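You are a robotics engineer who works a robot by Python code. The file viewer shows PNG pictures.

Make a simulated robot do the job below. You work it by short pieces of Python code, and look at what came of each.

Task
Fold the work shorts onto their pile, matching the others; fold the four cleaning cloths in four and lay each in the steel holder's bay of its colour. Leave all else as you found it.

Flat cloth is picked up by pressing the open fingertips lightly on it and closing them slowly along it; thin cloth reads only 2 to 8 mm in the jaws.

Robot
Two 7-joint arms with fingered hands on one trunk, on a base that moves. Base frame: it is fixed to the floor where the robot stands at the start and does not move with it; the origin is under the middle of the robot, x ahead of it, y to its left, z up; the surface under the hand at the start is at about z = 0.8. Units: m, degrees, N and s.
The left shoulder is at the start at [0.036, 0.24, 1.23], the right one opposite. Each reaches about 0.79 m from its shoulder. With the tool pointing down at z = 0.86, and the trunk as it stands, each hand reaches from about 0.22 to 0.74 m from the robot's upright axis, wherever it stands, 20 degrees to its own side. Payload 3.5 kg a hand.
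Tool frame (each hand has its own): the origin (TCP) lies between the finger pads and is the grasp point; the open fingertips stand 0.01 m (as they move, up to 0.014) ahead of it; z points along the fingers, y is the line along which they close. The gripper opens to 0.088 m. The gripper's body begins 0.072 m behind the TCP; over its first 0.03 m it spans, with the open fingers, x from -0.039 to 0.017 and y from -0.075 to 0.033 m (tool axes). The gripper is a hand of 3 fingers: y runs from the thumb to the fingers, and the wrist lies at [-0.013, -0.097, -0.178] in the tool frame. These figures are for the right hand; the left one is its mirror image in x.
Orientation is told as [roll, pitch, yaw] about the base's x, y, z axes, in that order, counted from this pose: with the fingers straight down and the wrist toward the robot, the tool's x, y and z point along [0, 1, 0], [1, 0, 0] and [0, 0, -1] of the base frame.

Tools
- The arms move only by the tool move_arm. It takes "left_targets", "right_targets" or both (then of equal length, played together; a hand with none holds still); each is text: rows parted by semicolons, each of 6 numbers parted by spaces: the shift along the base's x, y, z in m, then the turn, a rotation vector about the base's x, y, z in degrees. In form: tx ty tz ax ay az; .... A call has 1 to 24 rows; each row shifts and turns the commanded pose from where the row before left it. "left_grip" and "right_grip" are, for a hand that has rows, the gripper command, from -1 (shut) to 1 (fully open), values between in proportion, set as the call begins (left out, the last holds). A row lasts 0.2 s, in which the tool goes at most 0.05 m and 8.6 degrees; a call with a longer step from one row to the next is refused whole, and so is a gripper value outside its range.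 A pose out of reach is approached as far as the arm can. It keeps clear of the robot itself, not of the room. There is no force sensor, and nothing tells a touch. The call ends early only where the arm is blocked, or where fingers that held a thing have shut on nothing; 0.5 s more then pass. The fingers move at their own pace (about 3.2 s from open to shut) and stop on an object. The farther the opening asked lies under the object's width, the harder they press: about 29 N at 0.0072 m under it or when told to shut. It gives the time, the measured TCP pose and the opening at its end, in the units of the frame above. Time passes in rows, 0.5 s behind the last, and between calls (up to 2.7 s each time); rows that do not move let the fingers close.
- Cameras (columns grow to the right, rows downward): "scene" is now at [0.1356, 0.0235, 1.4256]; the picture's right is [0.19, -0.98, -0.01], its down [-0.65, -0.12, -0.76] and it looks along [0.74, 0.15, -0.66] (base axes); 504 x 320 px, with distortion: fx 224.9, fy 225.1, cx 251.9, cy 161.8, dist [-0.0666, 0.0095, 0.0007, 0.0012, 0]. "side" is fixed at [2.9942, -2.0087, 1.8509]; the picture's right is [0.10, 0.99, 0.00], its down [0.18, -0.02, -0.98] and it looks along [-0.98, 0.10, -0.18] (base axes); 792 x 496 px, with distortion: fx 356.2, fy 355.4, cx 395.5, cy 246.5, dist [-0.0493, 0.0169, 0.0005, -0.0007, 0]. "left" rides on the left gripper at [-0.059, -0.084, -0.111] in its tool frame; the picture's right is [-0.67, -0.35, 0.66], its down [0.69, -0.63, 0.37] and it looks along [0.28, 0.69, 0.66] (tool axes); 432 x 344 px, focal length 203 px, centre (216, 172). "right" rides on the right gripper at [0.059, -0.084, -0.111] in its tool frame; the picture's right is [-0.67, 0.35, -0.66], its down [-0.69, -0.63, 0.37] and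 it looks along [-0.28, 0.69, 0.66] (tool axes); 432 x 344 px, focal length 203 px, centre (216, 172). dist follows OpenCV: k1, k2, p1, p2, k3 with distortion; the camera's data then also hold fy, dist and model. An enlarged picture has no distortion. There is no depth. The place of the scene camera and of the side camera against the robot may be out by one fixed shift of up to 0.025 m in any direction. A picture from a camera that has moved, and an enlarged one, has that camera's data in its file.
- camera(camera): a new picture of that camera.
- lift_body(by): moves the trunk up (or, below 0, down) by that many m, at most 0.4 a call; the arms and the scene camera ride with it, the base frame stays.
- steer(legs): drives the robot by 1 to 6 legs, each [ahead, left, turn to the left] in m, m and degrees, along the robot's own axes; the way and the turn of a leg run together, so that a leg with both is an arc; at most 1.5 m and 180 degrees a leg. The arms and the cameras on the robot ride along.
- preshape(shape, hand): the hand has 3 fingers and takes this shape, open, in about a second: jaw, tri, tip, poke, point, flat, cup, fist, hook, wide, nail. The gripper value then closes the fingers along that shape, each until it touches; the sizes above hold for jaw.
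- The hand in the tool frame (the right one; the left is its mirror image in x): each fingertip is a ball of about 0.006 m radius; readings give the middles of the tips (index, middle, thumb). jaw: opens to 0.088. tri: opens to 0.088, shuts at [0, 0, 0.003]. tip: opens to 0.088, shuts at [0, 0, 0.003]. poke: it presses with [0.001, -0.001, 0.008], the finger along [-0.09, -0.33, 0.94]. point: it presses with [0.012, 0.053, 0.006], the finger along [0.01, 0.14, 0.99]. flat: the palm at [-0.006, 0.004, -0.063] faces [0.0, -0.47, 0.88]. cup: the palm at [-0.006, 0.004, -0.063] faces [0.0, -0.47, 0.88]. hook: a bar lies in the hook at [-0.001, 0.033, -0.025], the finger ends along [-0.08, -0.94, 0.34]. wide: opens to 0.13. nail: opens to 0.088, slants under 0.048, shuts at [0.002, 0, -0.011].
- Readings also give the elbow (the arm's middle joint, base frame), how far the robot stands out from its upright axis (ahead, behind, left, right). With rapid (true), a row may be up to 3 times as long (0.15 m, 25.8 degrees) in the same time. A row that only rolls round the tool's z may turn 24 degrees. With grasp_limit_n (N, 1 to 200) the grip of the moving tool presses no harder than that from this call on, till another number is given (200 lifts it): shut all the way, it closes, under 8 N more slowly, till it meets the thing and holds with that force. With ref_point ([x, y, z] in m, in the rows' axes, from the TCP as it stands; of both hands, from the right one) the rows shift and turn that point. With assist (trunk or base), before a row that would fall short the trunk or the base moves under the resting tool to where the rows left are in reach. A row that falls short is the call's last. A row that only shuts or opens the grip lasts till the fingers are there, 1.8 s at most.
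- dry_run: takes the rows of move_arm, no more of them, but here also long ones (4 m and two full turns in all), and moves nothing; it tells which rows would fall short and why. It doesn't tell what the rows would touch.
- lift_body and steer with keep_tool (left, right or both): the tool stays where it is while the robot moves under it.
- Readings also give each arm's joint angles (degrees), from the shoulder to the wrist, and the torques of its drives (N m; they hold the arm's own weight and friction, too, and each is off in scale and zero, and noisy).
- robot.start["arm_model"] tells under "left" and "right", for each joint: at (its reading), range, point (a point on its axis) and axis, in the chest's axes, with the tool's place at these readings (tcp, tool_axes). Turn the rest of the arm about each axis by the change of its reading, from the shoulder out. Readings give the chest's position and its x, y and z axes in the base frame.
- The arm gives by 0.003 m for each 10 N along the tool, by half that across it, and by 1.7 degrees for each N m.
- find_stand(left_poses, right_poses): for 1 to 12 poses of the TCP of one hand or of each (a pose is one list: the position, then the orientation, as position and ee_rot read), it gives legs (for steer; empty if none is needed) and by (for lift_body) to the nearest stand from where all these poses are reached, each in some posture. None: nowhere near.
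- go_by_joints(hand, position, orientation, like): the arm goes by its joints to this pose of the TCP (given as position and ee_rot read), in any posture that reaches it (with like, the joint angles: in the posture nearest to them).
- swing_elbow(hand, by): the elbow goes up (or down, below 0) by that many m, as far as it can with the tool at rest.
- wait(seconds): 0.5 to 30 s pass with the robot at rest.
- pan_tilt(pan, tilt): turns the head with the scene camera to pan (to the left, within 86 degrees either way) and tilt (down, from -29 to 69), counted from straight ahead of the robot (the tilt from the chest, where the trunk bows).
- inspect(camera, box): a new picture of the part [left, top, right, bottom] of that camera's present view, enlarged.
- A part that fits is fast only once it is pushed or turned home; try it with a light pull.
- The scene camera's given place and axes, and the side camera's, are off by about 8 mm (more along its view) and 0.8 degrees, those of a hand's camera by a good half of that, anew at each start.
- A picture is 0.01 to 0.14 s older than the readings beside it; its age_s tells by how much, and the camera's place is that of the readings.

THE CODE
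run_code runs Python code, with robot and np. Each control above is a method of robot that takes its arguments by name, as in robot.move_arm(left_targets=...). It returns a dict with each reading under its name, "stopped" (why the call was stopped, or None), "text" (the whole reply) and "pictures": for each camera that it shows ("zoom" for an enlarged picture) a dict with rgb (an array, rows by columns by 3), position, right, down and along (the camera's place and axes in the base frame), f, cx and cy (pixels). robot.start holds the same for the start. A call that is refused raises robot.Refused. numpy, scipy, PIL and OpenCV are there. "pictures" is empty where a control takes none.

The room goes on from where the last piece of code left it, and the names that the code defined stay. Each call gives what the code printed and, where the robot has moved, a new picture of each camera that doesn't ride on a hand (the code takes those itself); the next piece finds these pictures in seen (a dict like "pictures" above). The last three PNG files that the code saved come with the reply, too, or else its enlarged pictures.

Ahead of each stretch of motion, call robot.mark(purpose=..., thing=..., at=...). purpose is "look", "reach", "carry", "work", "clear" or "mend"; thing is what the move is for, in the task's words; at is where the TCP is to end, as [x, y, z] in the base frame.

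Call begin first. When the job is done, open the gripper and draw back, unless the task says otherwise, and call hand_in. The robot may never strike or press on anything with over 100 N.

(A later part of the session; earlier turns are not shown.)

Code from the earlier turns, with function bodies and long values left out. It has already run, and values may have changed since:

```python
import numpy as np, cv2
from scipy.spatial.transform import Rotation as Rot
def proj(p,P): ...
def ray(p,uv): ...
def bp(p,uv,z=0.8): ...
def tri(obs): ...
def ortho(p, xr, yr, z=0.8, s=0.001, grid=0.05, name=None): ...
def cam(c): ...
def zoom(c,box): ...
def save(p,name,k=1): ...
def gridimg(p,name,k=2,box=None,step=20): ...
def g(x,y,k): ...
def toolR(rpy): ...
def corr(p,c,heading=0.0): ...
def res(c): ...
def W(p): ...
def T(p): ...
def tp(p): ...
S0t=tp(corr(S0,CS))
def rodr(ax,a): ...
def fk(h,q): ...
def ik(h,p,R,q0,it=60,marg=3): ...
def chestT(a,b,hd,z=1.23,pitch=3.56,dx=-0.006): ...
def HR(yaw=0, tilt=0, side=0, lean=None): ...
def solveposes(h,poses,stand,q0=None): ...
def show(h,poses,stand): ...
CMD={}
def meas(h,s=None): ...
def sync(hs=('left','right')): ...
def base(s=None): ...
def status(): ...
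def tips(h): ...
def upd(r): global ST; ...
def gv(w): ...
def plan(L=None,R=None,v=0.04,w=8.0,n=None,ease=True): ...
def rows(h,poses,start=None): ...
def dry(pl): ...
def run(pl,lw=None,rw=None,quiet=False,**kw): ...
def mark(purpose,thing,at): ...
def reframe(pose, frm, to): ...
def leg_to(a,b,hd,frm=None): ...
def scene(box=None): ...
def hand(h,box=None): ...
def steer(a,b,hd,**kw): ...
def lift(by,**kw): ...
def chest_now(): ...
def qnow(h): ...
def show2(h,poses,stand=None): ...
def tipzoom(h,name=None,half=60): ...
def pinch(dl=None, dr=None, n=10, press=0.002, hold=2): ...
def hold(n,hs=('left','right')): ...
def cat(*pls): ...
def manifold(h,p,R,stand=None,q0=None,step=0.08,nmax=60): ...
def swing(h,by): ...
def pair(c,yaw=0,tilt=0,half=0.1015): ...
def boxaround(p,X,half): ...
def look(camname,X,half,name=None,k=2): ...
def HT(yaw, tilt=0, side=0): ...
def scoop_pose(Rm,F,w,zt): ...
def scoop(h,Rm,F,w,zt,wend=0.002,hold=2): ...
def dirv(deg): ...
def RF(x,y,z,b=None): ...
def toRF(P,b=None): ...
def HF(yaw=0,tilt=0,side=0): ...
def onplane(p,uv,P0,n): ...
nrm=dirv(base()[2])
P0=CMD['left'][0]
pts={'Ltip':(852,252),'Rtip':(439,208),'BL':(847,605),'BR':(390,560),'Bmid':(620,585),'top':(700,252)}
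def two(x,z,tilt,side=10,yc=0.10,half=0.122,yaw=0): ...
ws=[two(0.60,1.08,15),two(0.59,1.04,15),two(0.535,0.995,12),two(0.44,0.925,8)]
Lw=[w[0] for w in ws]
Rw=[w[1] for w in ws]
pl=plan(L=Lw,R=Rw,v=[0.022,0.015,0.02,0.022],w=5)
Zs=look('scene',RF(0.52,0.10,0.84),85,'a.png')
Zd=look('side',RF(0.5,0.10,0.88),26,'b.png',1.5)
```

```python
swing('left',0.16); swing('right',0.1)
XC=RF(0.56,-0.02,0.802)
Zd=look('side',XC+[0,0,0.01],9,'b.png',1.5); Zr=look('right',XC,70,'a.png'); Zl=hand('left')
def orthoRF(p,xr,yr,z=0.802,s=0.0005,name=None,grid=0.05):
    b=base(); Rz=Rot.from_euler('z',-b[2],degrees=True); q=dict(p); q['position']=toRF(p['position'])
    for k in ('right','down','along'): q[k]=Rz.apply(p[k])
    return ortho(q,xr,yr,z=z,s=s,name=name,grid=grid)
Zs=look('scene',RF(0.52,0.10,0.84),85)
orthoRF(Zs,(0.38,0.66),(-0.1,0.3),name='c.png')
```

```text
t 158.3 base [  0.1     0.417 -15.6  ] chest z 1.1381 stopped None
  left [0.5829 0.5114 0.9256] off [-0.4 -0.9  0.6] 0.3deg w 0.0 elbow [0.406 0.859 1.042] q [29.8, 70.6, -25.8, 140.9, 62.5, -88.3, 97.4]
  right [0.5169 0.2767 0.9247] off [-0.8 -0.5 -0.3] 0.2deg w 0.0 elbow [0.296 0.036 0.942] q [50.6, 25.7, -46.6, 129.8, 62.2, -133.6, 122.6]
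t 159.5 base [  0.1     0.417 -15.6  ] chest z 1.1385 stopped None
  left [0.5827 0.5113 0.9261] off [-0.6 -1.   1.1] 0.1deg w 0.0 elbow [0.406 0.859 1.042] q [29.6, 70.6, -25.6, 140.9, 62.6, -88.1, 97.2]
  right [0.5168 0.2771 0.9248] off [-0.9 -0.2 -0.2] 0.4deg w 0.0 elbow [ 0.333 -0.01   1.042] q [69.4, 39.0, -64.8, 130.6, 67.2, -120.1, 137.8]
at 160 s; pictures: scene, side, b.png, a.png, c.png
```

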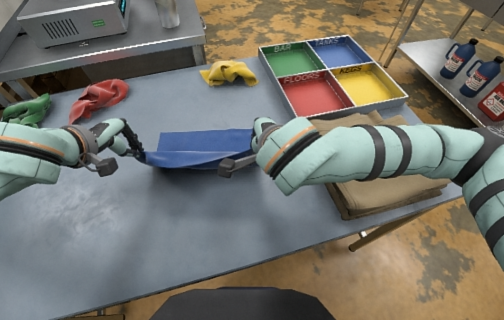

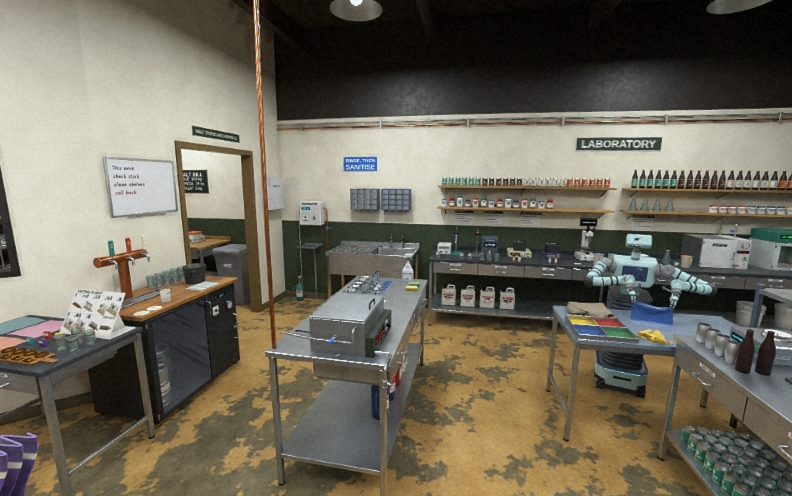

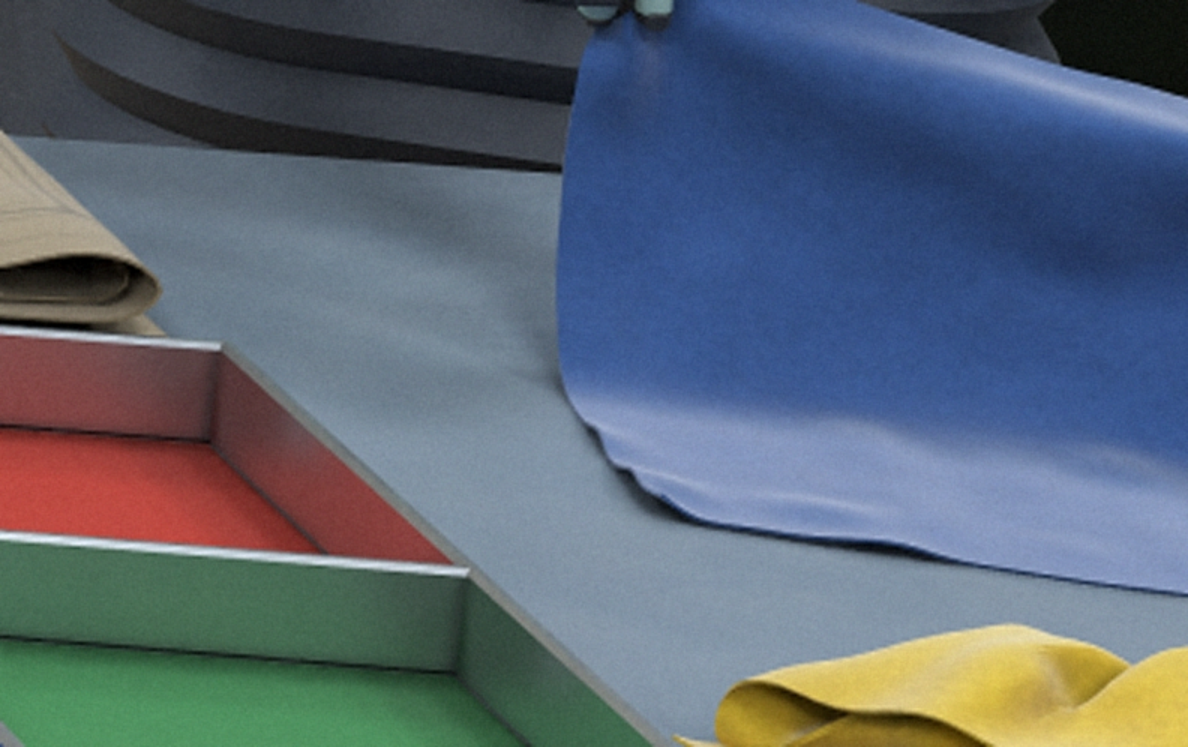

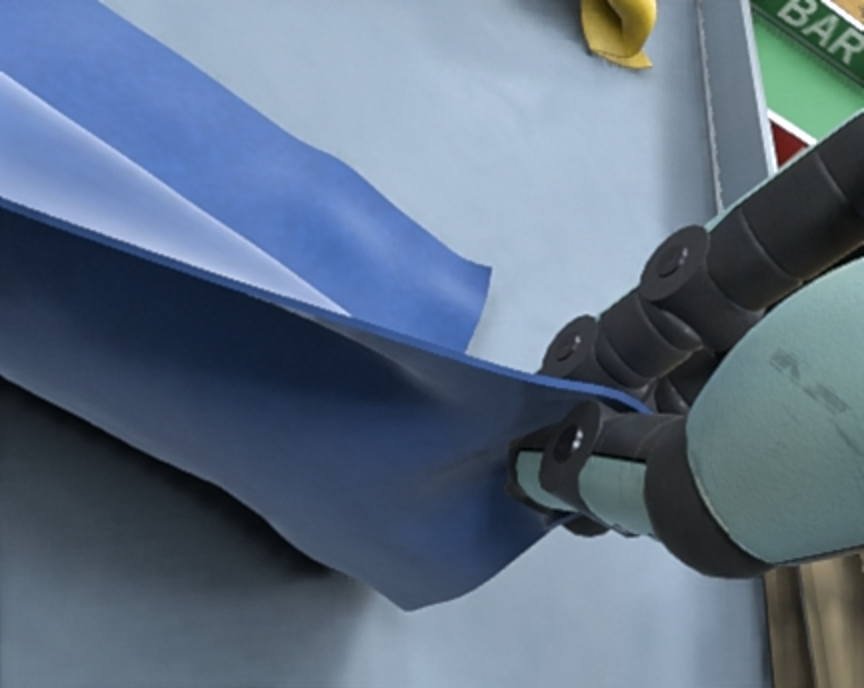

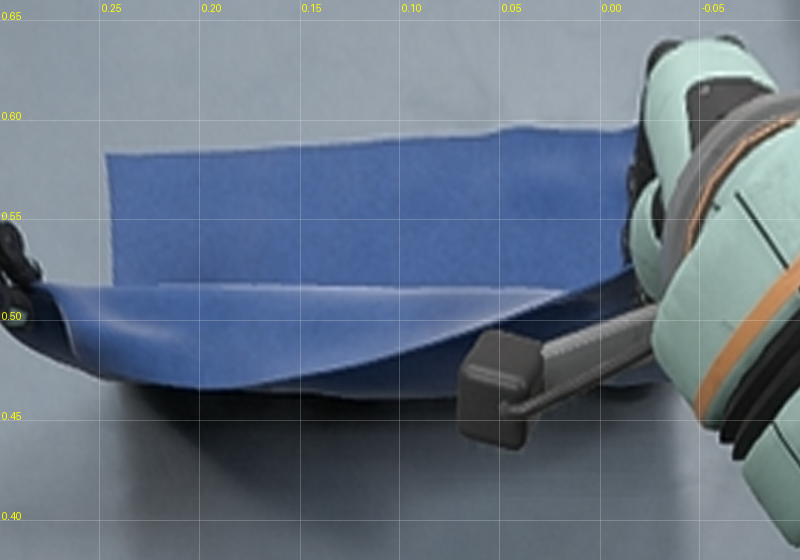

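```python
mark('work','blue cleaning cloth',RF(0.549,0.227,0.82))
Lw=[(RF(0.495,0.225,0.892),HF(0,-5,-8)),(RF(0.535,0.227,0.848),HF(0,-16,-6)),(RF(0.549,0.228,0.821),HF(0,-22,-5))]
Rw=[(RF(0.503,-0.017,0.898),HF(0,-5,8)),(RF(0.553,-0.014,0.85),HF(0,-16,6)),(RF(0.573,-0.013,0.821),HF(0,-22,5))]
show2('left',Lw); show2('right',Rw)
pl=plan(L=Lw,R=Rw,v=[0.02,0.018,0.012],w=5); dry(pl); run(pl)
Zd=look('side',RF(0.53,0.10,0.84),20,'b.png',1.5); tipzoom('left','a.png',110); tipzoom('right','c.png',110)
```

```text
left [0.637  0.5005 0.892 ] err 0.000 [ 43.  64. -35. 120.  77. -89.  85.] elbow [0.45 0.82 1.04] wrist [0.57 0.56 1.07]
   left [0.6761 0.4917 0.848 ] err 0.000 [ 51.  55. -41.  99.  84. -92.  75.] elbow [0.48 0.77 1.03] wrist [0.64 0.53 1.04]
   left [0.6898 0.4889 0.821 ] err 0.000 [ 54.  50. -44.  88.  88. -94.  70.] elbow [0.49 0.74 1.02] wrist [0.68 0.52 1.02]
   right [0.5797 0.2653 0.898 ] err 0.000 [  73.   36.  -62.  108.   75. -103.  115.] elbow [0.35 0.   1.05] wrist [0.49 0.25 1.08]
   right [0.6286 0.2547 0.85  ] err 0.000 [ 74.  29. -62.  82.  81. -94.  95.] elbow [0.37 0.04 1.04] wrist [0.58 0.24 1.05]
   right [0.6482 0.2503 0.821 ] err 0.000 [ 75.  22. -61.  66.  84. -91.  84.] elbow [0.38 0.07 1.04] wrist [0.62 0.23 1.02]
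12 rows; dry: every row is in reach
left fingertips at the last pose, as now bent (base frame): [[0.802, 0.252, 0.819], [0.808, 0.265, 0.817], [0.796, 0.263, 0.822]]
right fingertips at the last pose, as now bent (base frame): [[0.696, 0.048, 0.818], [0.685, 0.038, 0.819], [0.689, 0.046, 0.82]]
t 162.9 base [  0.1     0.417 -15.6  ] chest z 1.1384 stopped None
  left [0.6893 0.4876 0.8214] off [-0.6 -1.2  0.4] 0.3deg w 0.0 elbow [0.488 0.744 1.016] q [53.3, 50.3, -42.4, 89.3, 87.3, -95.1, 71.1]
  right [0.6478 0.2496 0.8208] off [-0.3 -0.7 -0.2] 0.1deg w 0.0 elbow [0.375 0.068 1.034] q [73.6, 22.7, -59.2, 68.1, 83.3, -92.9, 85.2]
at 163 s; pictures: scene, side, b.png, a.png, c.png
```

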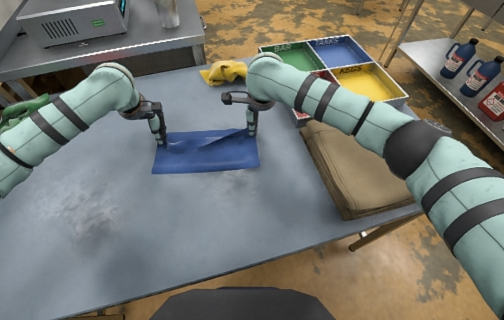

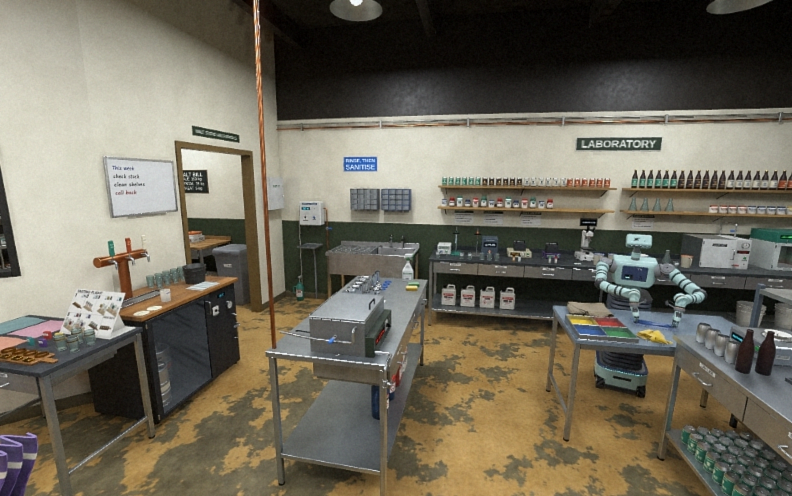

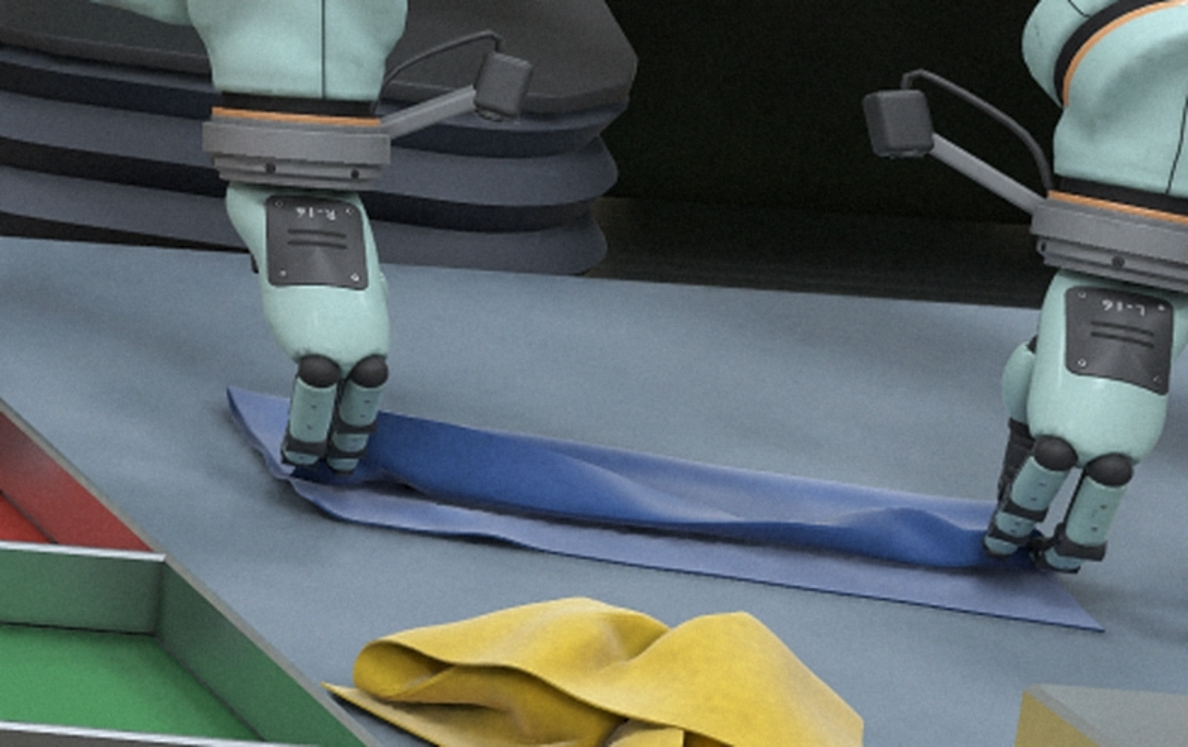

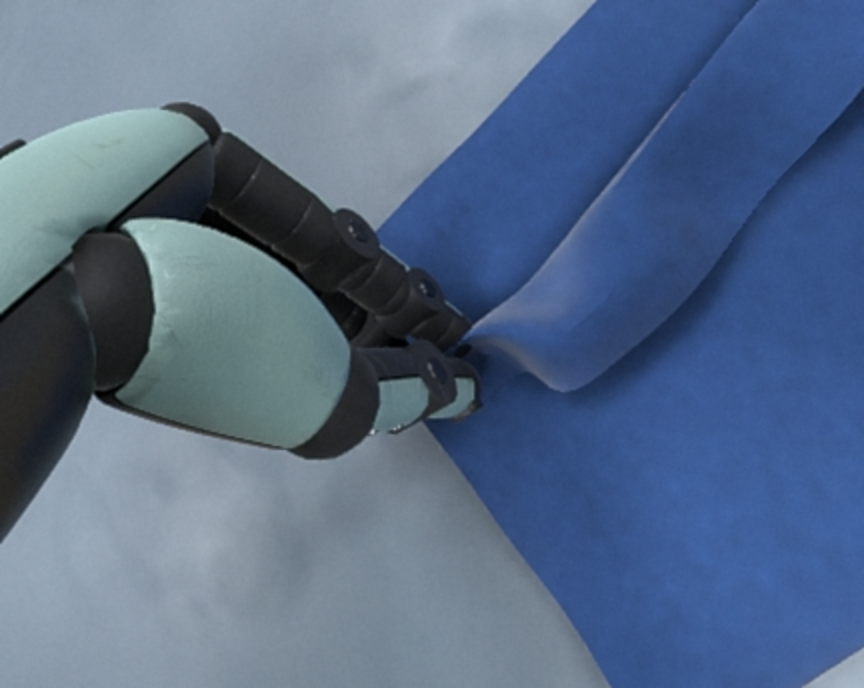

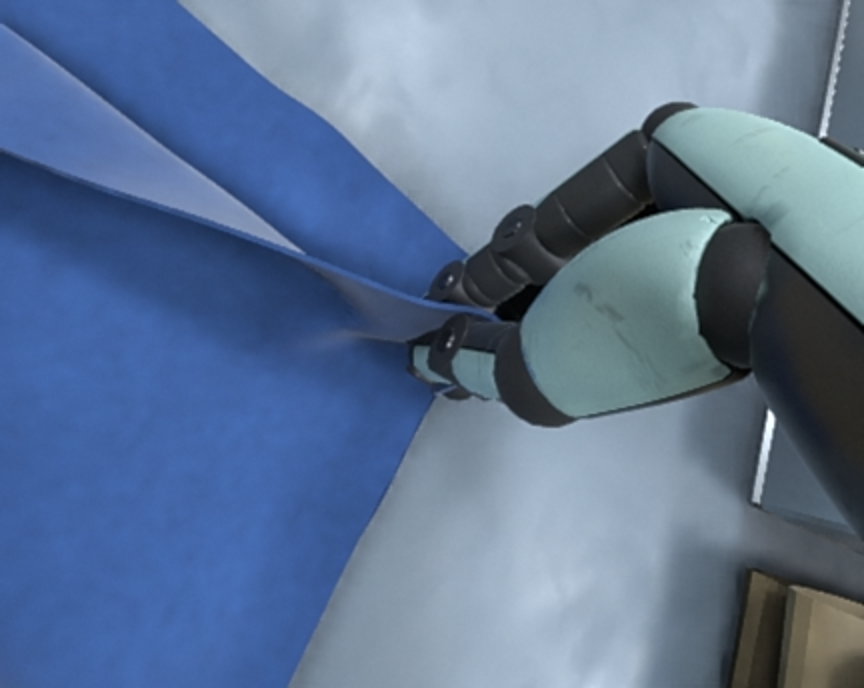

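```python
mark('clear','blue cleaning cloth',RF(0.58,0.30,0.92))
Lw=[(RF(0.60,0.226,0.826),HF(0,-12,-5)),(RF(0.60,0.27,0.90),HF(0,0,-5))]
Rw=[(RF(0.615,-0.013,0.826),HF(0,-12,5)),(RF(0.60,-0.04,0.90),HF(10,0,5))]
pl=cat(hold(4),plan(L=Lw,R=Rw,v=[0.012,0.025],w=5)); dry(pl); run(pl,lw=0.026,rw=0.026)
Zs=look('scene',RF(0.52,0.11,0.80),60,'a.png'); orthoRF(Zs,(0.40,0.66),(-0.08,0.3),name='c.png')
Zd=look('side',RF(0.53,0.10,0.84),20,'b.png',1.5)
```

```text
13 rows; dry: every row is in reach
left fingertips at the last pose, as now bent (base frame): [[0.868, 0.258, 0.898], [0.875, 0.271, 0.896], [0.862, 0.269, 0.897]]
right fingertips at the last pose, as now bent (base frame): [[0.705, 0.011, 0.897], [0.695, -0.001, 0.896], [0.698, 0.007, 0.898]]
t 166.9 base [  0.1     0.417 -15.6  ] chest z 1.1384 stopped None
  left [0.75   0.5142 0.9003] off [-0.3 -1.3  0.3] 0.1deg w 0.0273 elbow [0.475 0.783 1.038] q [50.6, 58.3, -34.2, 97.5, 73.4, -81.8, 66.6]
  right [0.6667 0.2157 0.8996] off [-0.2 -1.3 -0.4] 0.4deg w 0.0265 elbow [0.351 0.007 1.054] q [72.7, 35.5, -57.0, 89.7, 68.3, -85.0, 82.3]
at 167 s; pictures: scene, side, a.png, c.png, b.png
```

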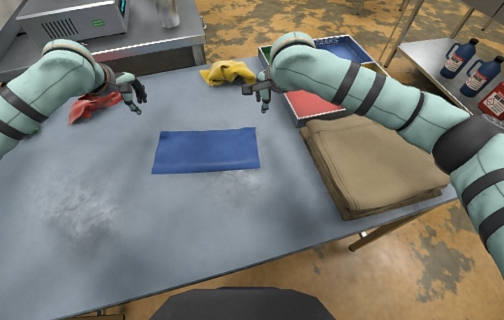

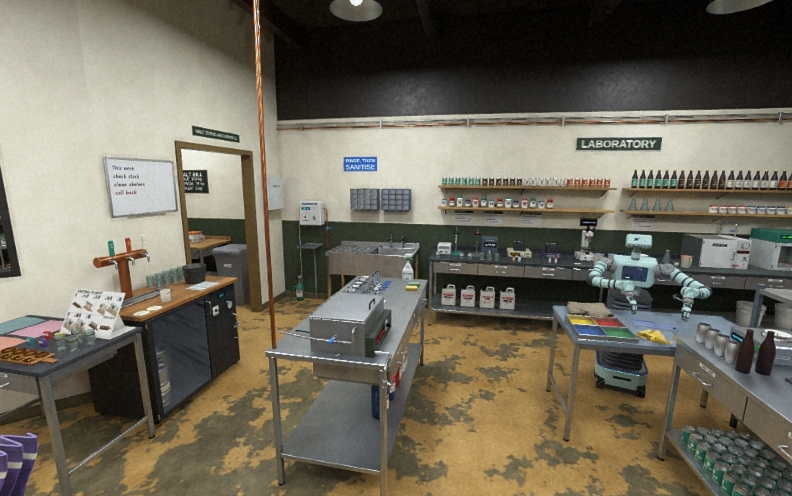

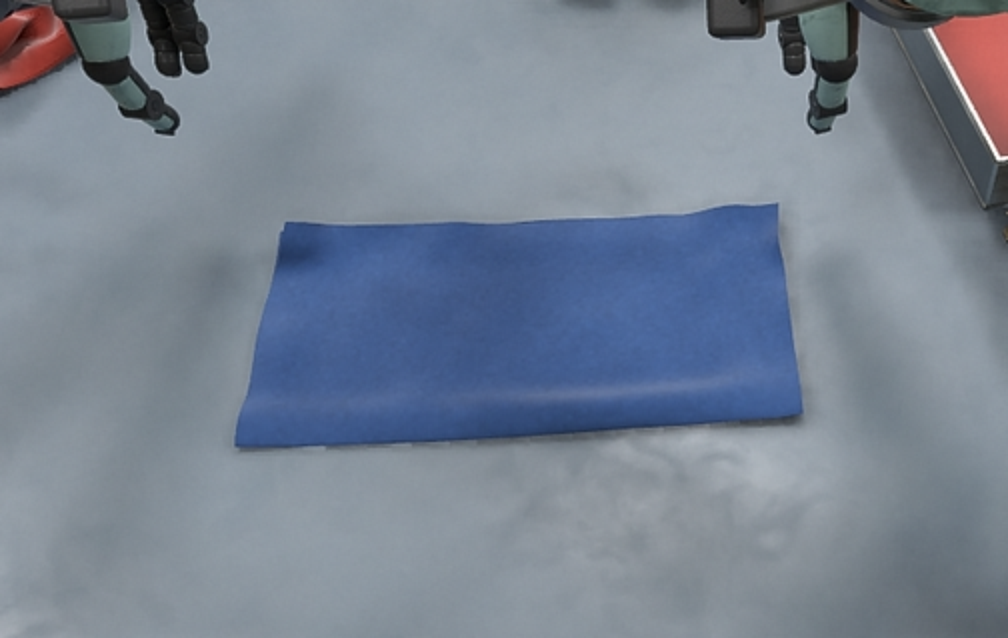

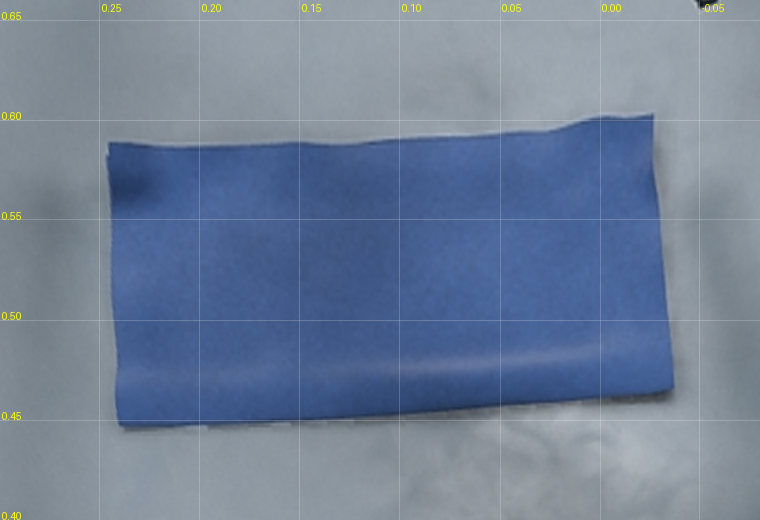

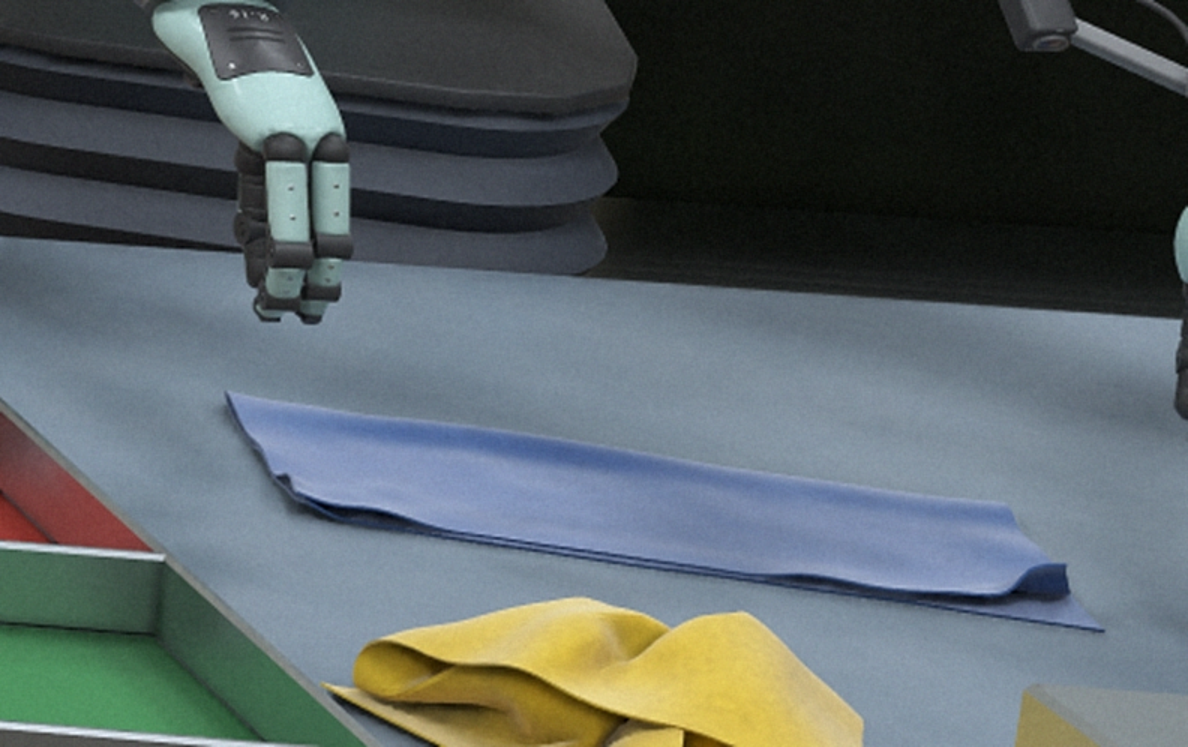

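```python
cs=RF(0.522,0.106,0.8105)
mark('reach','blue cleaning cloth',cs)
Lw=[(RF(0.54,0.30,0.95),HF(0,5,-5)),(RF(0.50,0.32,0.98),HF(0,10,-5)),(RF(0.49,0.32,0.985),HF(0,10,-5))]
Rw=[(RF(0.55,0.06,0.885),HF(60)),(cs+[0,0,0.025],HF(92.5)),(cs,None)]
show2('right',[(cs,HF(92.5))])
pl=plan(L=Lw,R=Rw,v=[0.035,0.03,0.01]); dry(pl); run(pl,rw=0.052); print(tips('right'))
pinch(dr=[0,0,0],n=10,press=0.001); print(tips('right'))
tipzoom('right','a.png',130); Zd=look('side',RF(0.53,0.10,0.84),20,'b.png',1.5)
```

```text
right [0.6311 0.3785 0.8105] err 0.000 [ 74.  12. -62.  57. 107. -68. -27.] elbow [0.39 0.12 1.02] wrist [0.62 0.28 0.99]
14 rows; dry: every row is in reach
left fingertips at the last pose, as now bent (base frame): [[0.818, 0.352, 0.986], [0.826, 0.364, 0.985], [0.789, 0.377, 0.98]]
right fingertips at the last pose, as now bent (base frame): [[0.721, 0.19, 0.807], [0.733, 0.182, 0.807], [0.705, 0.153, 0.807]]
t 170.1 base [  0.1     0.417 -15.6  ] chest z 1.1374 stopped None
  left [0.657  0.5922 0.9856] off [-0.8 -1.1  0.6] 0.2deg w 0.0273 elbow [0.383 0.891 1.121] q [26.2, 86.7, -12.4, 128.0, 75.9, -71.1, 76.0]
  right [0.6307 0.3781 0.811 ] off [-0.4 -0.5  0.5] 0.2deg w 0.0506 elbow [0.38  0.12  1.011] q [71.9, 11.8, -56.4, 58.7, 103.0, -71.4, -25.5]
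[[0.6332 0.4094 0.8081]
 [0.6462 0.4064 0.8081]
 [0.6234 0.3457 0.8081]]
t 175.8 base [  0.1     0.417 -15.6  ] chest z 1.1374 stopped None
  left [0.6571 0.5921 0.9856] off [-0.7 -1.2  0.6] 0.2deg w 0.0273 elbow [0.383 0.891 1.121] q [26.2, 86.7, -12.4, 127.9, 76.0, -71.1, 75.9]
  right [0.631  0.3785 0.8118] off [-0.1 -0.1  2.3] 0.2deg w 0.0 elbow [0.38  0.121 1.012] q [72.1, 11.7, -56.4, 58.6, 103.1, -71.4, -25.4]
[[0.6251 0.382  0.8088]
 [0.64   0.3783 0.808 ]
 [0.6295 0.3701 0.8094]]
at 176 s; pictures: scene, side, a.png, b.png
```

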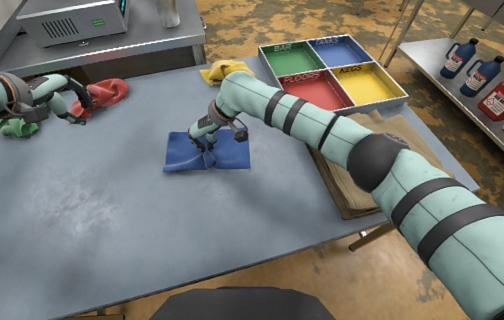

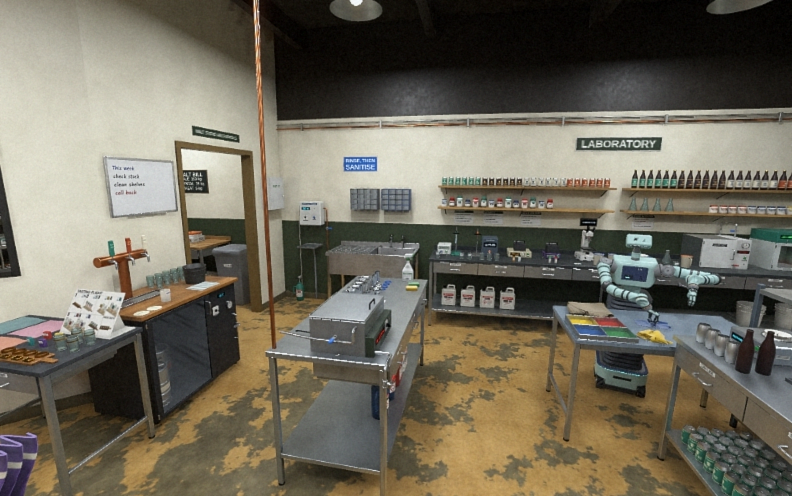

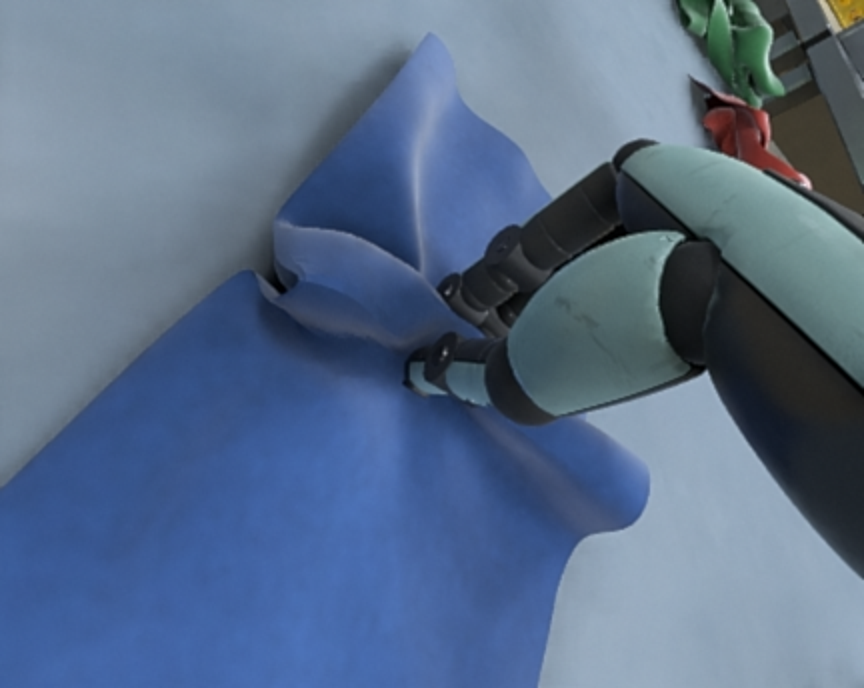

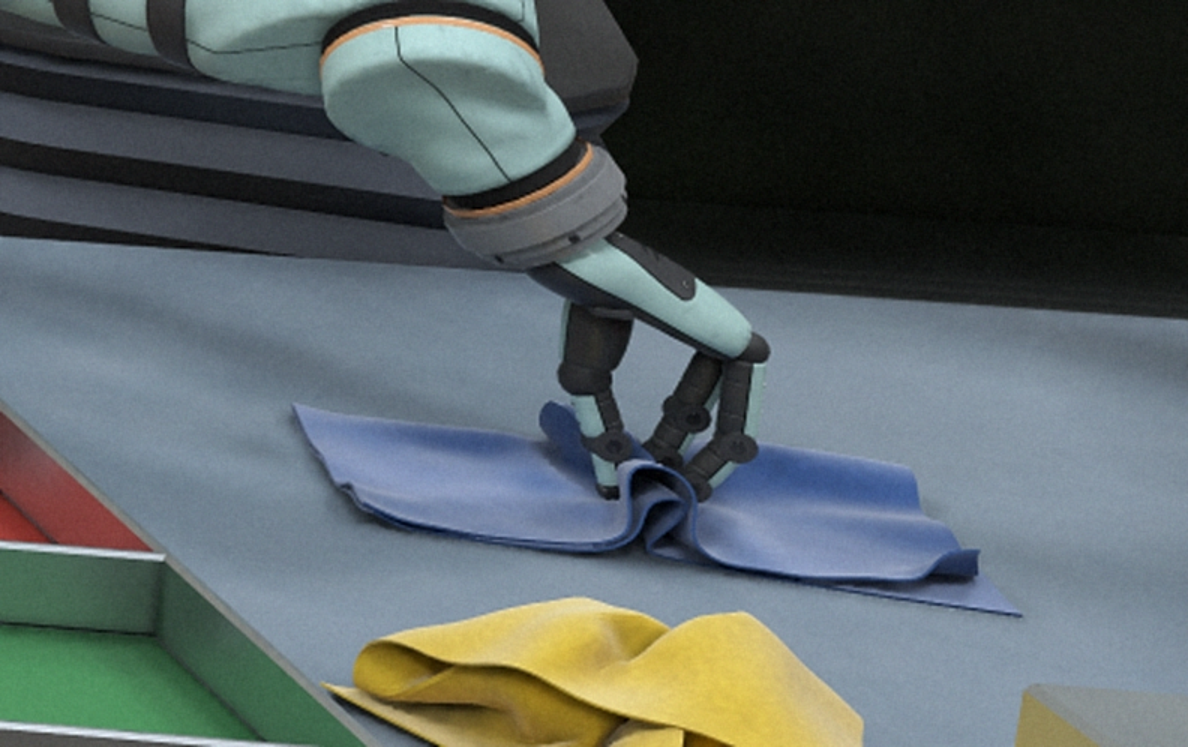

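```python
mark('carry','blue cleaning cloth',[0.895,-0.173,0.835])
run(plan(R=[(cs+[0,0,0.04],None),(cs+[0,0,0.16],HF(85,4))],v=[0.012,0.025]))
Zs=look('scene',cs+[0,0,0.09],50,'a.png'); Zd=look('side',cs+[0,0,0.09],20,'b.png',1.5); tipzoom('right','c.png',150)
```

```text
t 178.3 base [  0.1     0.417 -15.6  ] chest z 1.1389 stopped None
  left [0.6577 0.5921 0.9851] off [-0.1 -1.2  0.1] 0.3deg w 0.0273 elbow [0.382 0.891 1.121] q [26.1, 86.4, -12.6, 127.9, 75.6, -71.1, 75.9]
  right [0.6313 0.3782 0.9704] off [ 0.2 -0.3 -0.1] 0.2deg w 0.0 elbow [0.395 0.077 1.087] q [83.3, 22.6, -53.6, 76.4, 108.3, -76.1, -0.7]
at 180 s; pictures: scene, side, a.png, b.png, c.png
```

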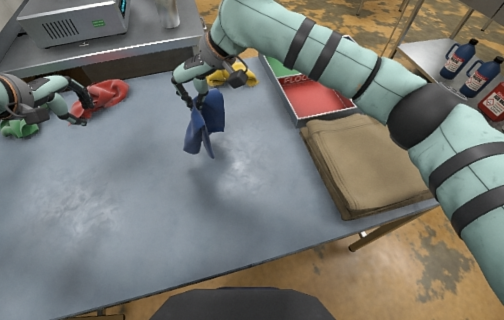

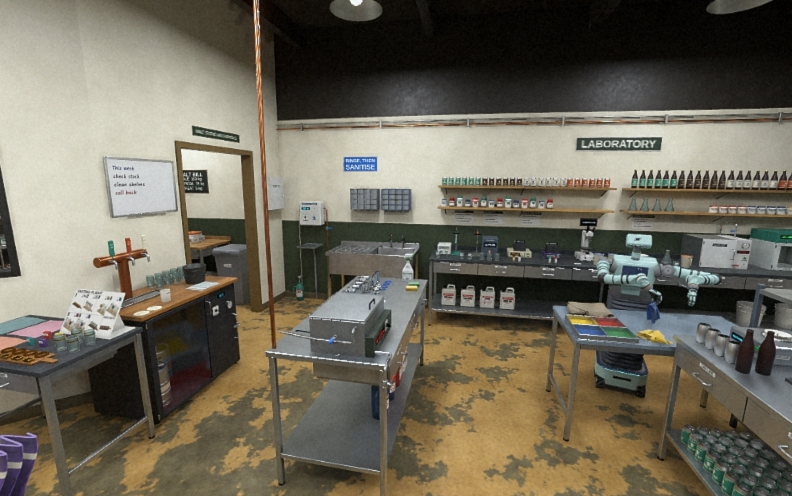

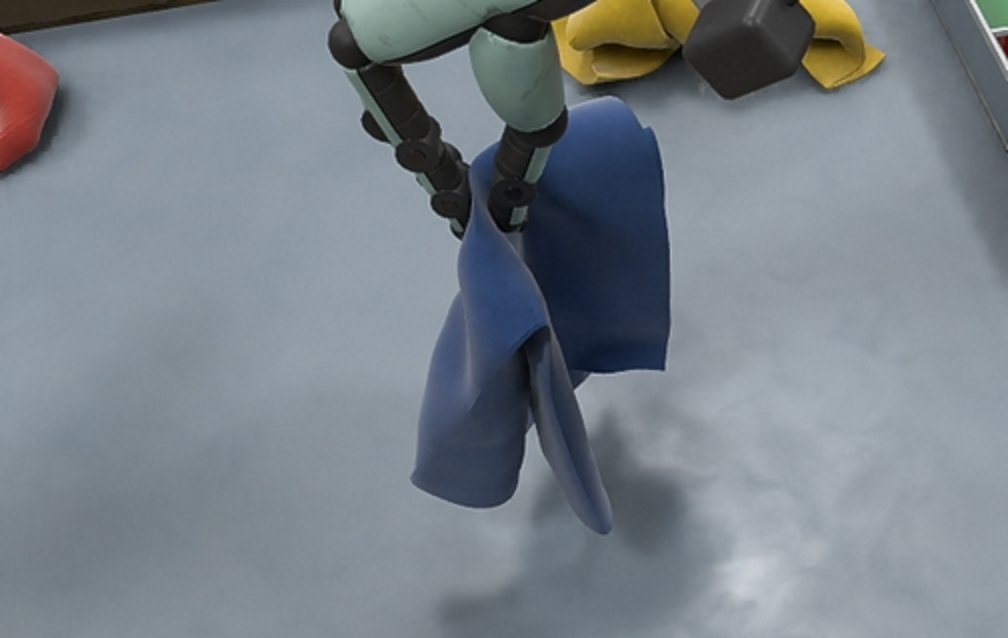

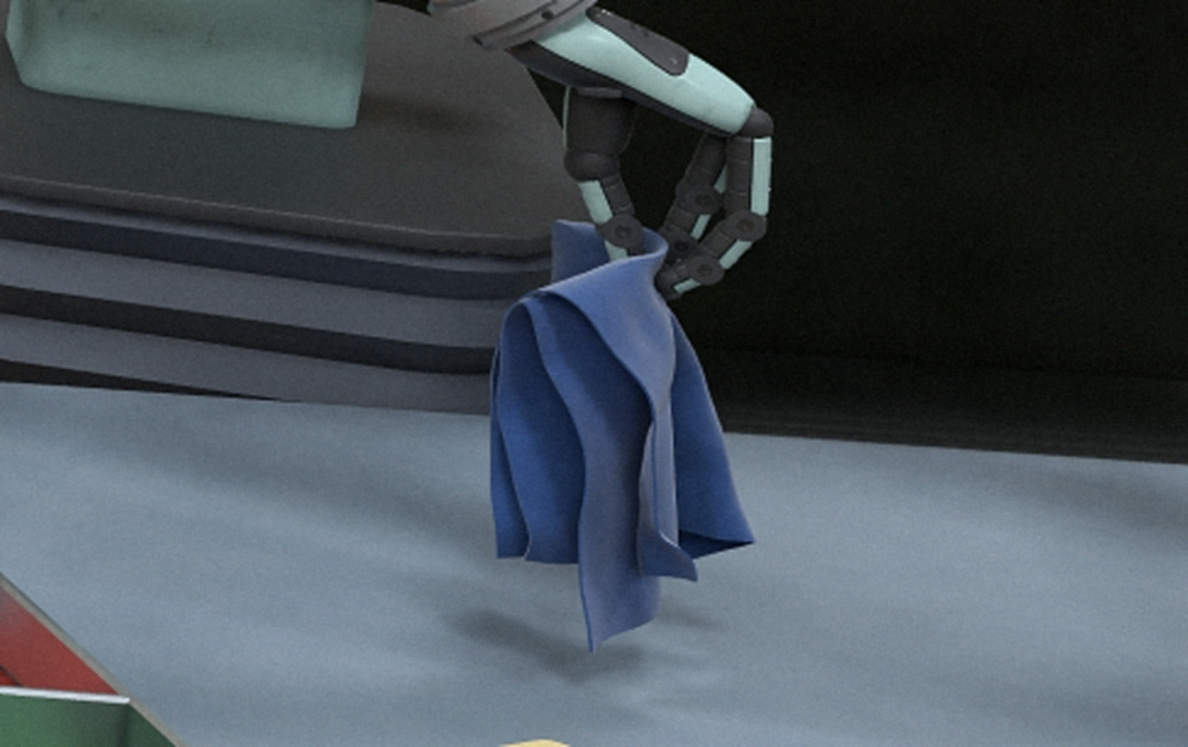

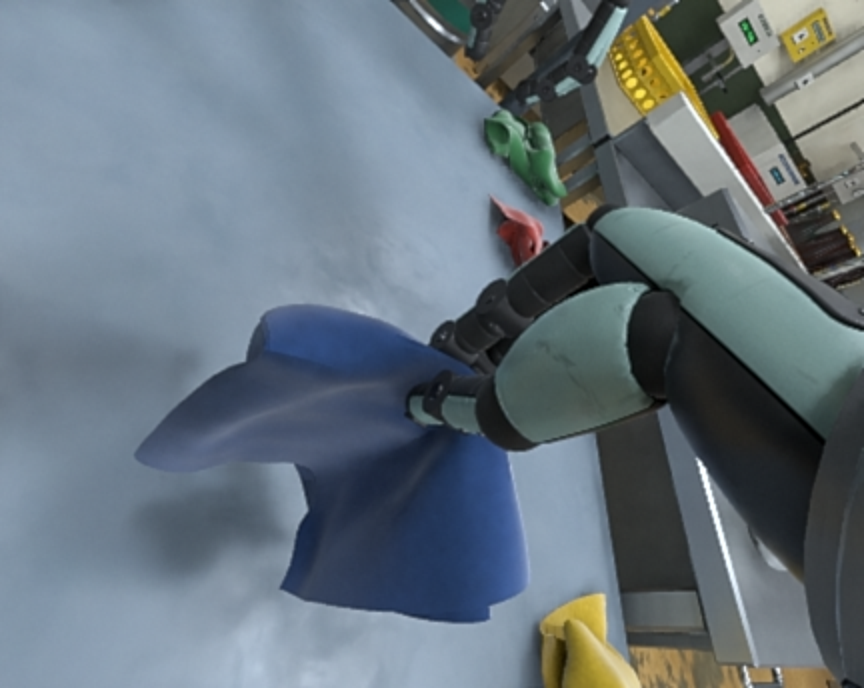

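```python
Zh=look('scene',[0.84,-0.075,0.837],55,'a.png')
for hd in (30,40):
    print(hd); show2('right',[([1.0,-0.173,0.98],HT(0,40)),([1.07,-0.173,0.94],HT(0,45)),([1.08,-0.173,0.91],HT(0,48)),([0.98,-0.173,0.875],HT(0,40)),([0.895,-0.173,0.835],HT(0,30))],(0.092,0.03,hd))
ortho(Zh,(0.6,1.08),(-0.32,0.16),z=0.837,s=0.0006,name='b.png')
ortho(S0t,(0.6,1.08),(-0.32,0.16),z=0.837,s=0.0006,name='c.png')
```

```text
30
   right [ 1.    -0.173  0.98 ] err 0.000 [ 45.  60. -14.  56.  21. -32.  56.] elbow [ 0.53 -0.26  1.04] wrist [ 0.81 -0.19  1.05]
   right [ 1.07  -0.173  0.94 ] err 0.028 [ 66.  52. -41.  14. 100.   6. -31.] elbow [ 0.57 -0.17  1.07] wrist [ 0.85 -0.18  1.  ]
   right [ 1.08  -0.173  0.91 ] err 0.048 [ 62.  50. -32.  16.  88.  10. -29.] elbow [ 0.57 -0.17  1.05] wrist [ 0.84 -0.18  0.98]
   right [ 0.98  -0.173  0.875] err 0.000 [ 46.  64. -47.  53. 155.  27. -81.] elbow [ 0.53 -0.27  1.04] wrist [ 0.79 -0.19  0.95]
   right [ 0.895 -0.173  0.835] err 0.000 [ 66.  80. -98.  79. 161.  43. -59.] elbow [ 0.54 -0.29  1.13] wrist [ 0.72 -0.19  0.94]
40
   right [ 1.    -0.173  0.98 ] err 0.000 [ 28.  84. -27.  65.  16. -29.  94.] elbow [ 0.55 -0.28  1.1 ] wrist [ 0.81 -0.19  1.05]
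   right [ 1.07  -0.173  0.94 ] err 0.006 [ 56.  57.   5.  11. -37.   5.  69.] elbow [ 0.59 -0.14  1.07] wrist [ 0.87 -0.18  1.  ]
   right [ 1.08  -0.173  0.91 ] err 0.029 [ 60.  53.  81.   5. -86.  15.  35.] elbow [ 0.59 -0.15  1.07] wrist [ 0.86 -0.18  0.97]
   right [ 0.98  -0.173  0.875] err 0.056 [ 51.  54.  47.   5. -80.  20.  67.] elbow [ 0.58 -0.16  1.05] wrist [ 0.84 -0.21  0.93]
   right [ 0.895 -0.173  0.835] err 0.108 [ 45.  58.   7.   5. -78.  35. 100.] elbow [ 0.58 -0.18  1.04] wrist [ 0.83 -0.26  0.92]
at 180 s; pictures: a.png, b.png, c.png
```

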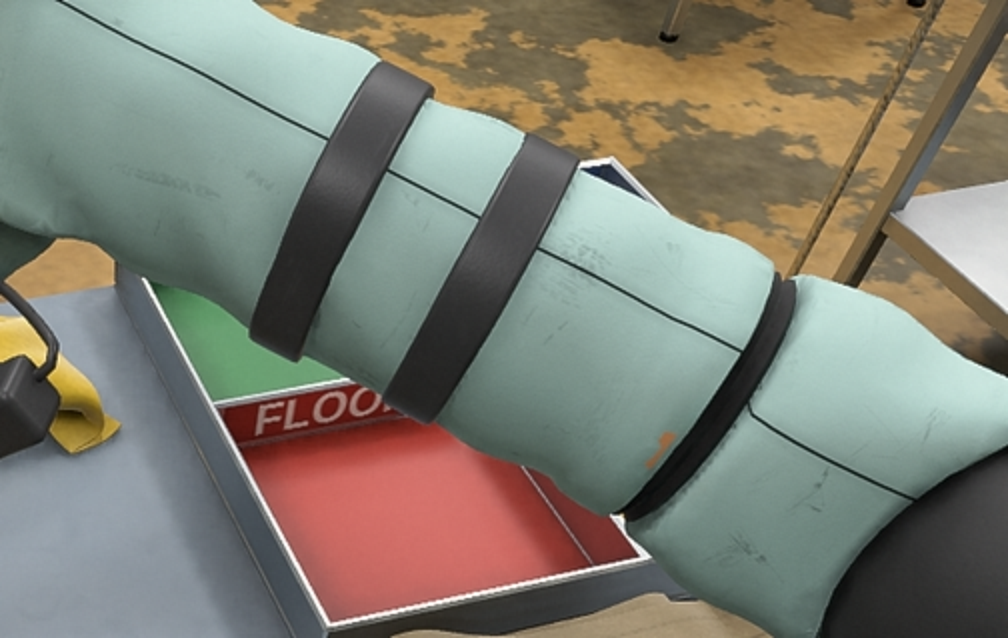

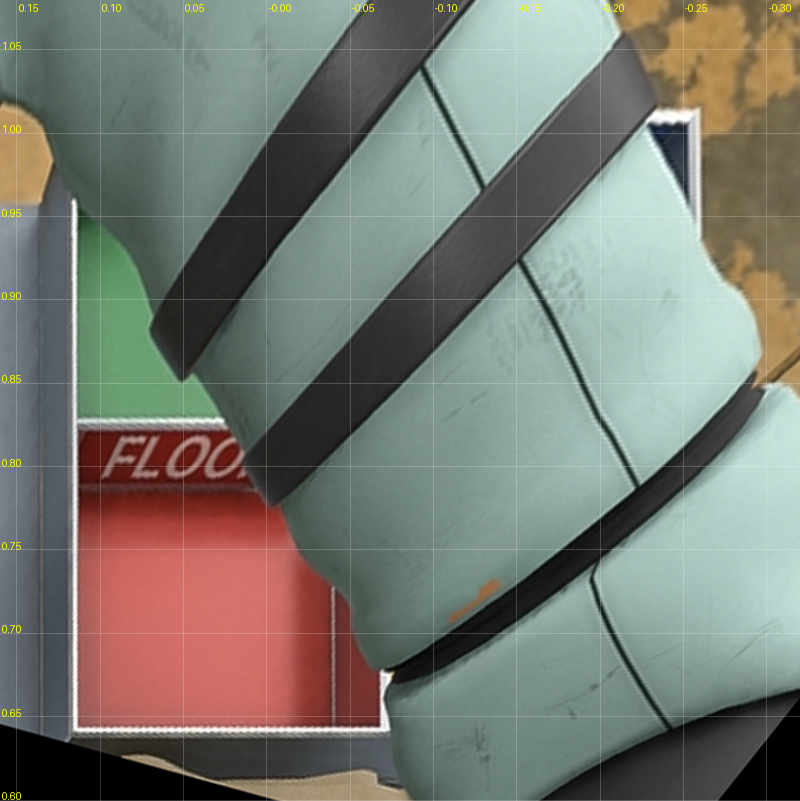

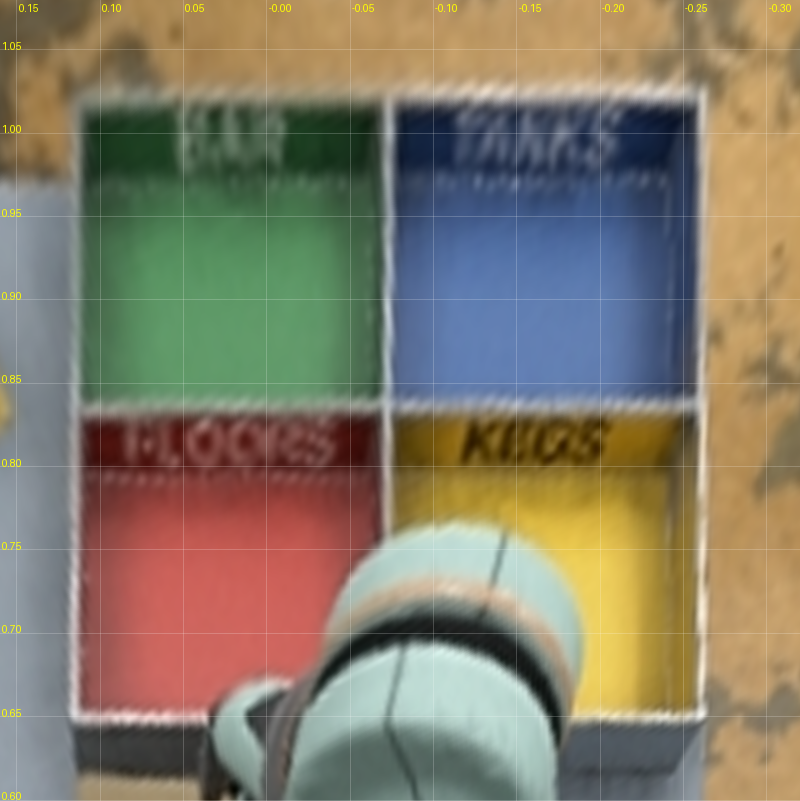

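```python
Zq=tp(zoom('side',[360,270,620,496])); gridimg(Zq,'a.png',2,box=[100,0,700,496])
P=scene(); gridimg(P,'b.png',3,box=[300,0,504,320])
```

```text
at 180 s; pictures: a.png, b.png
```

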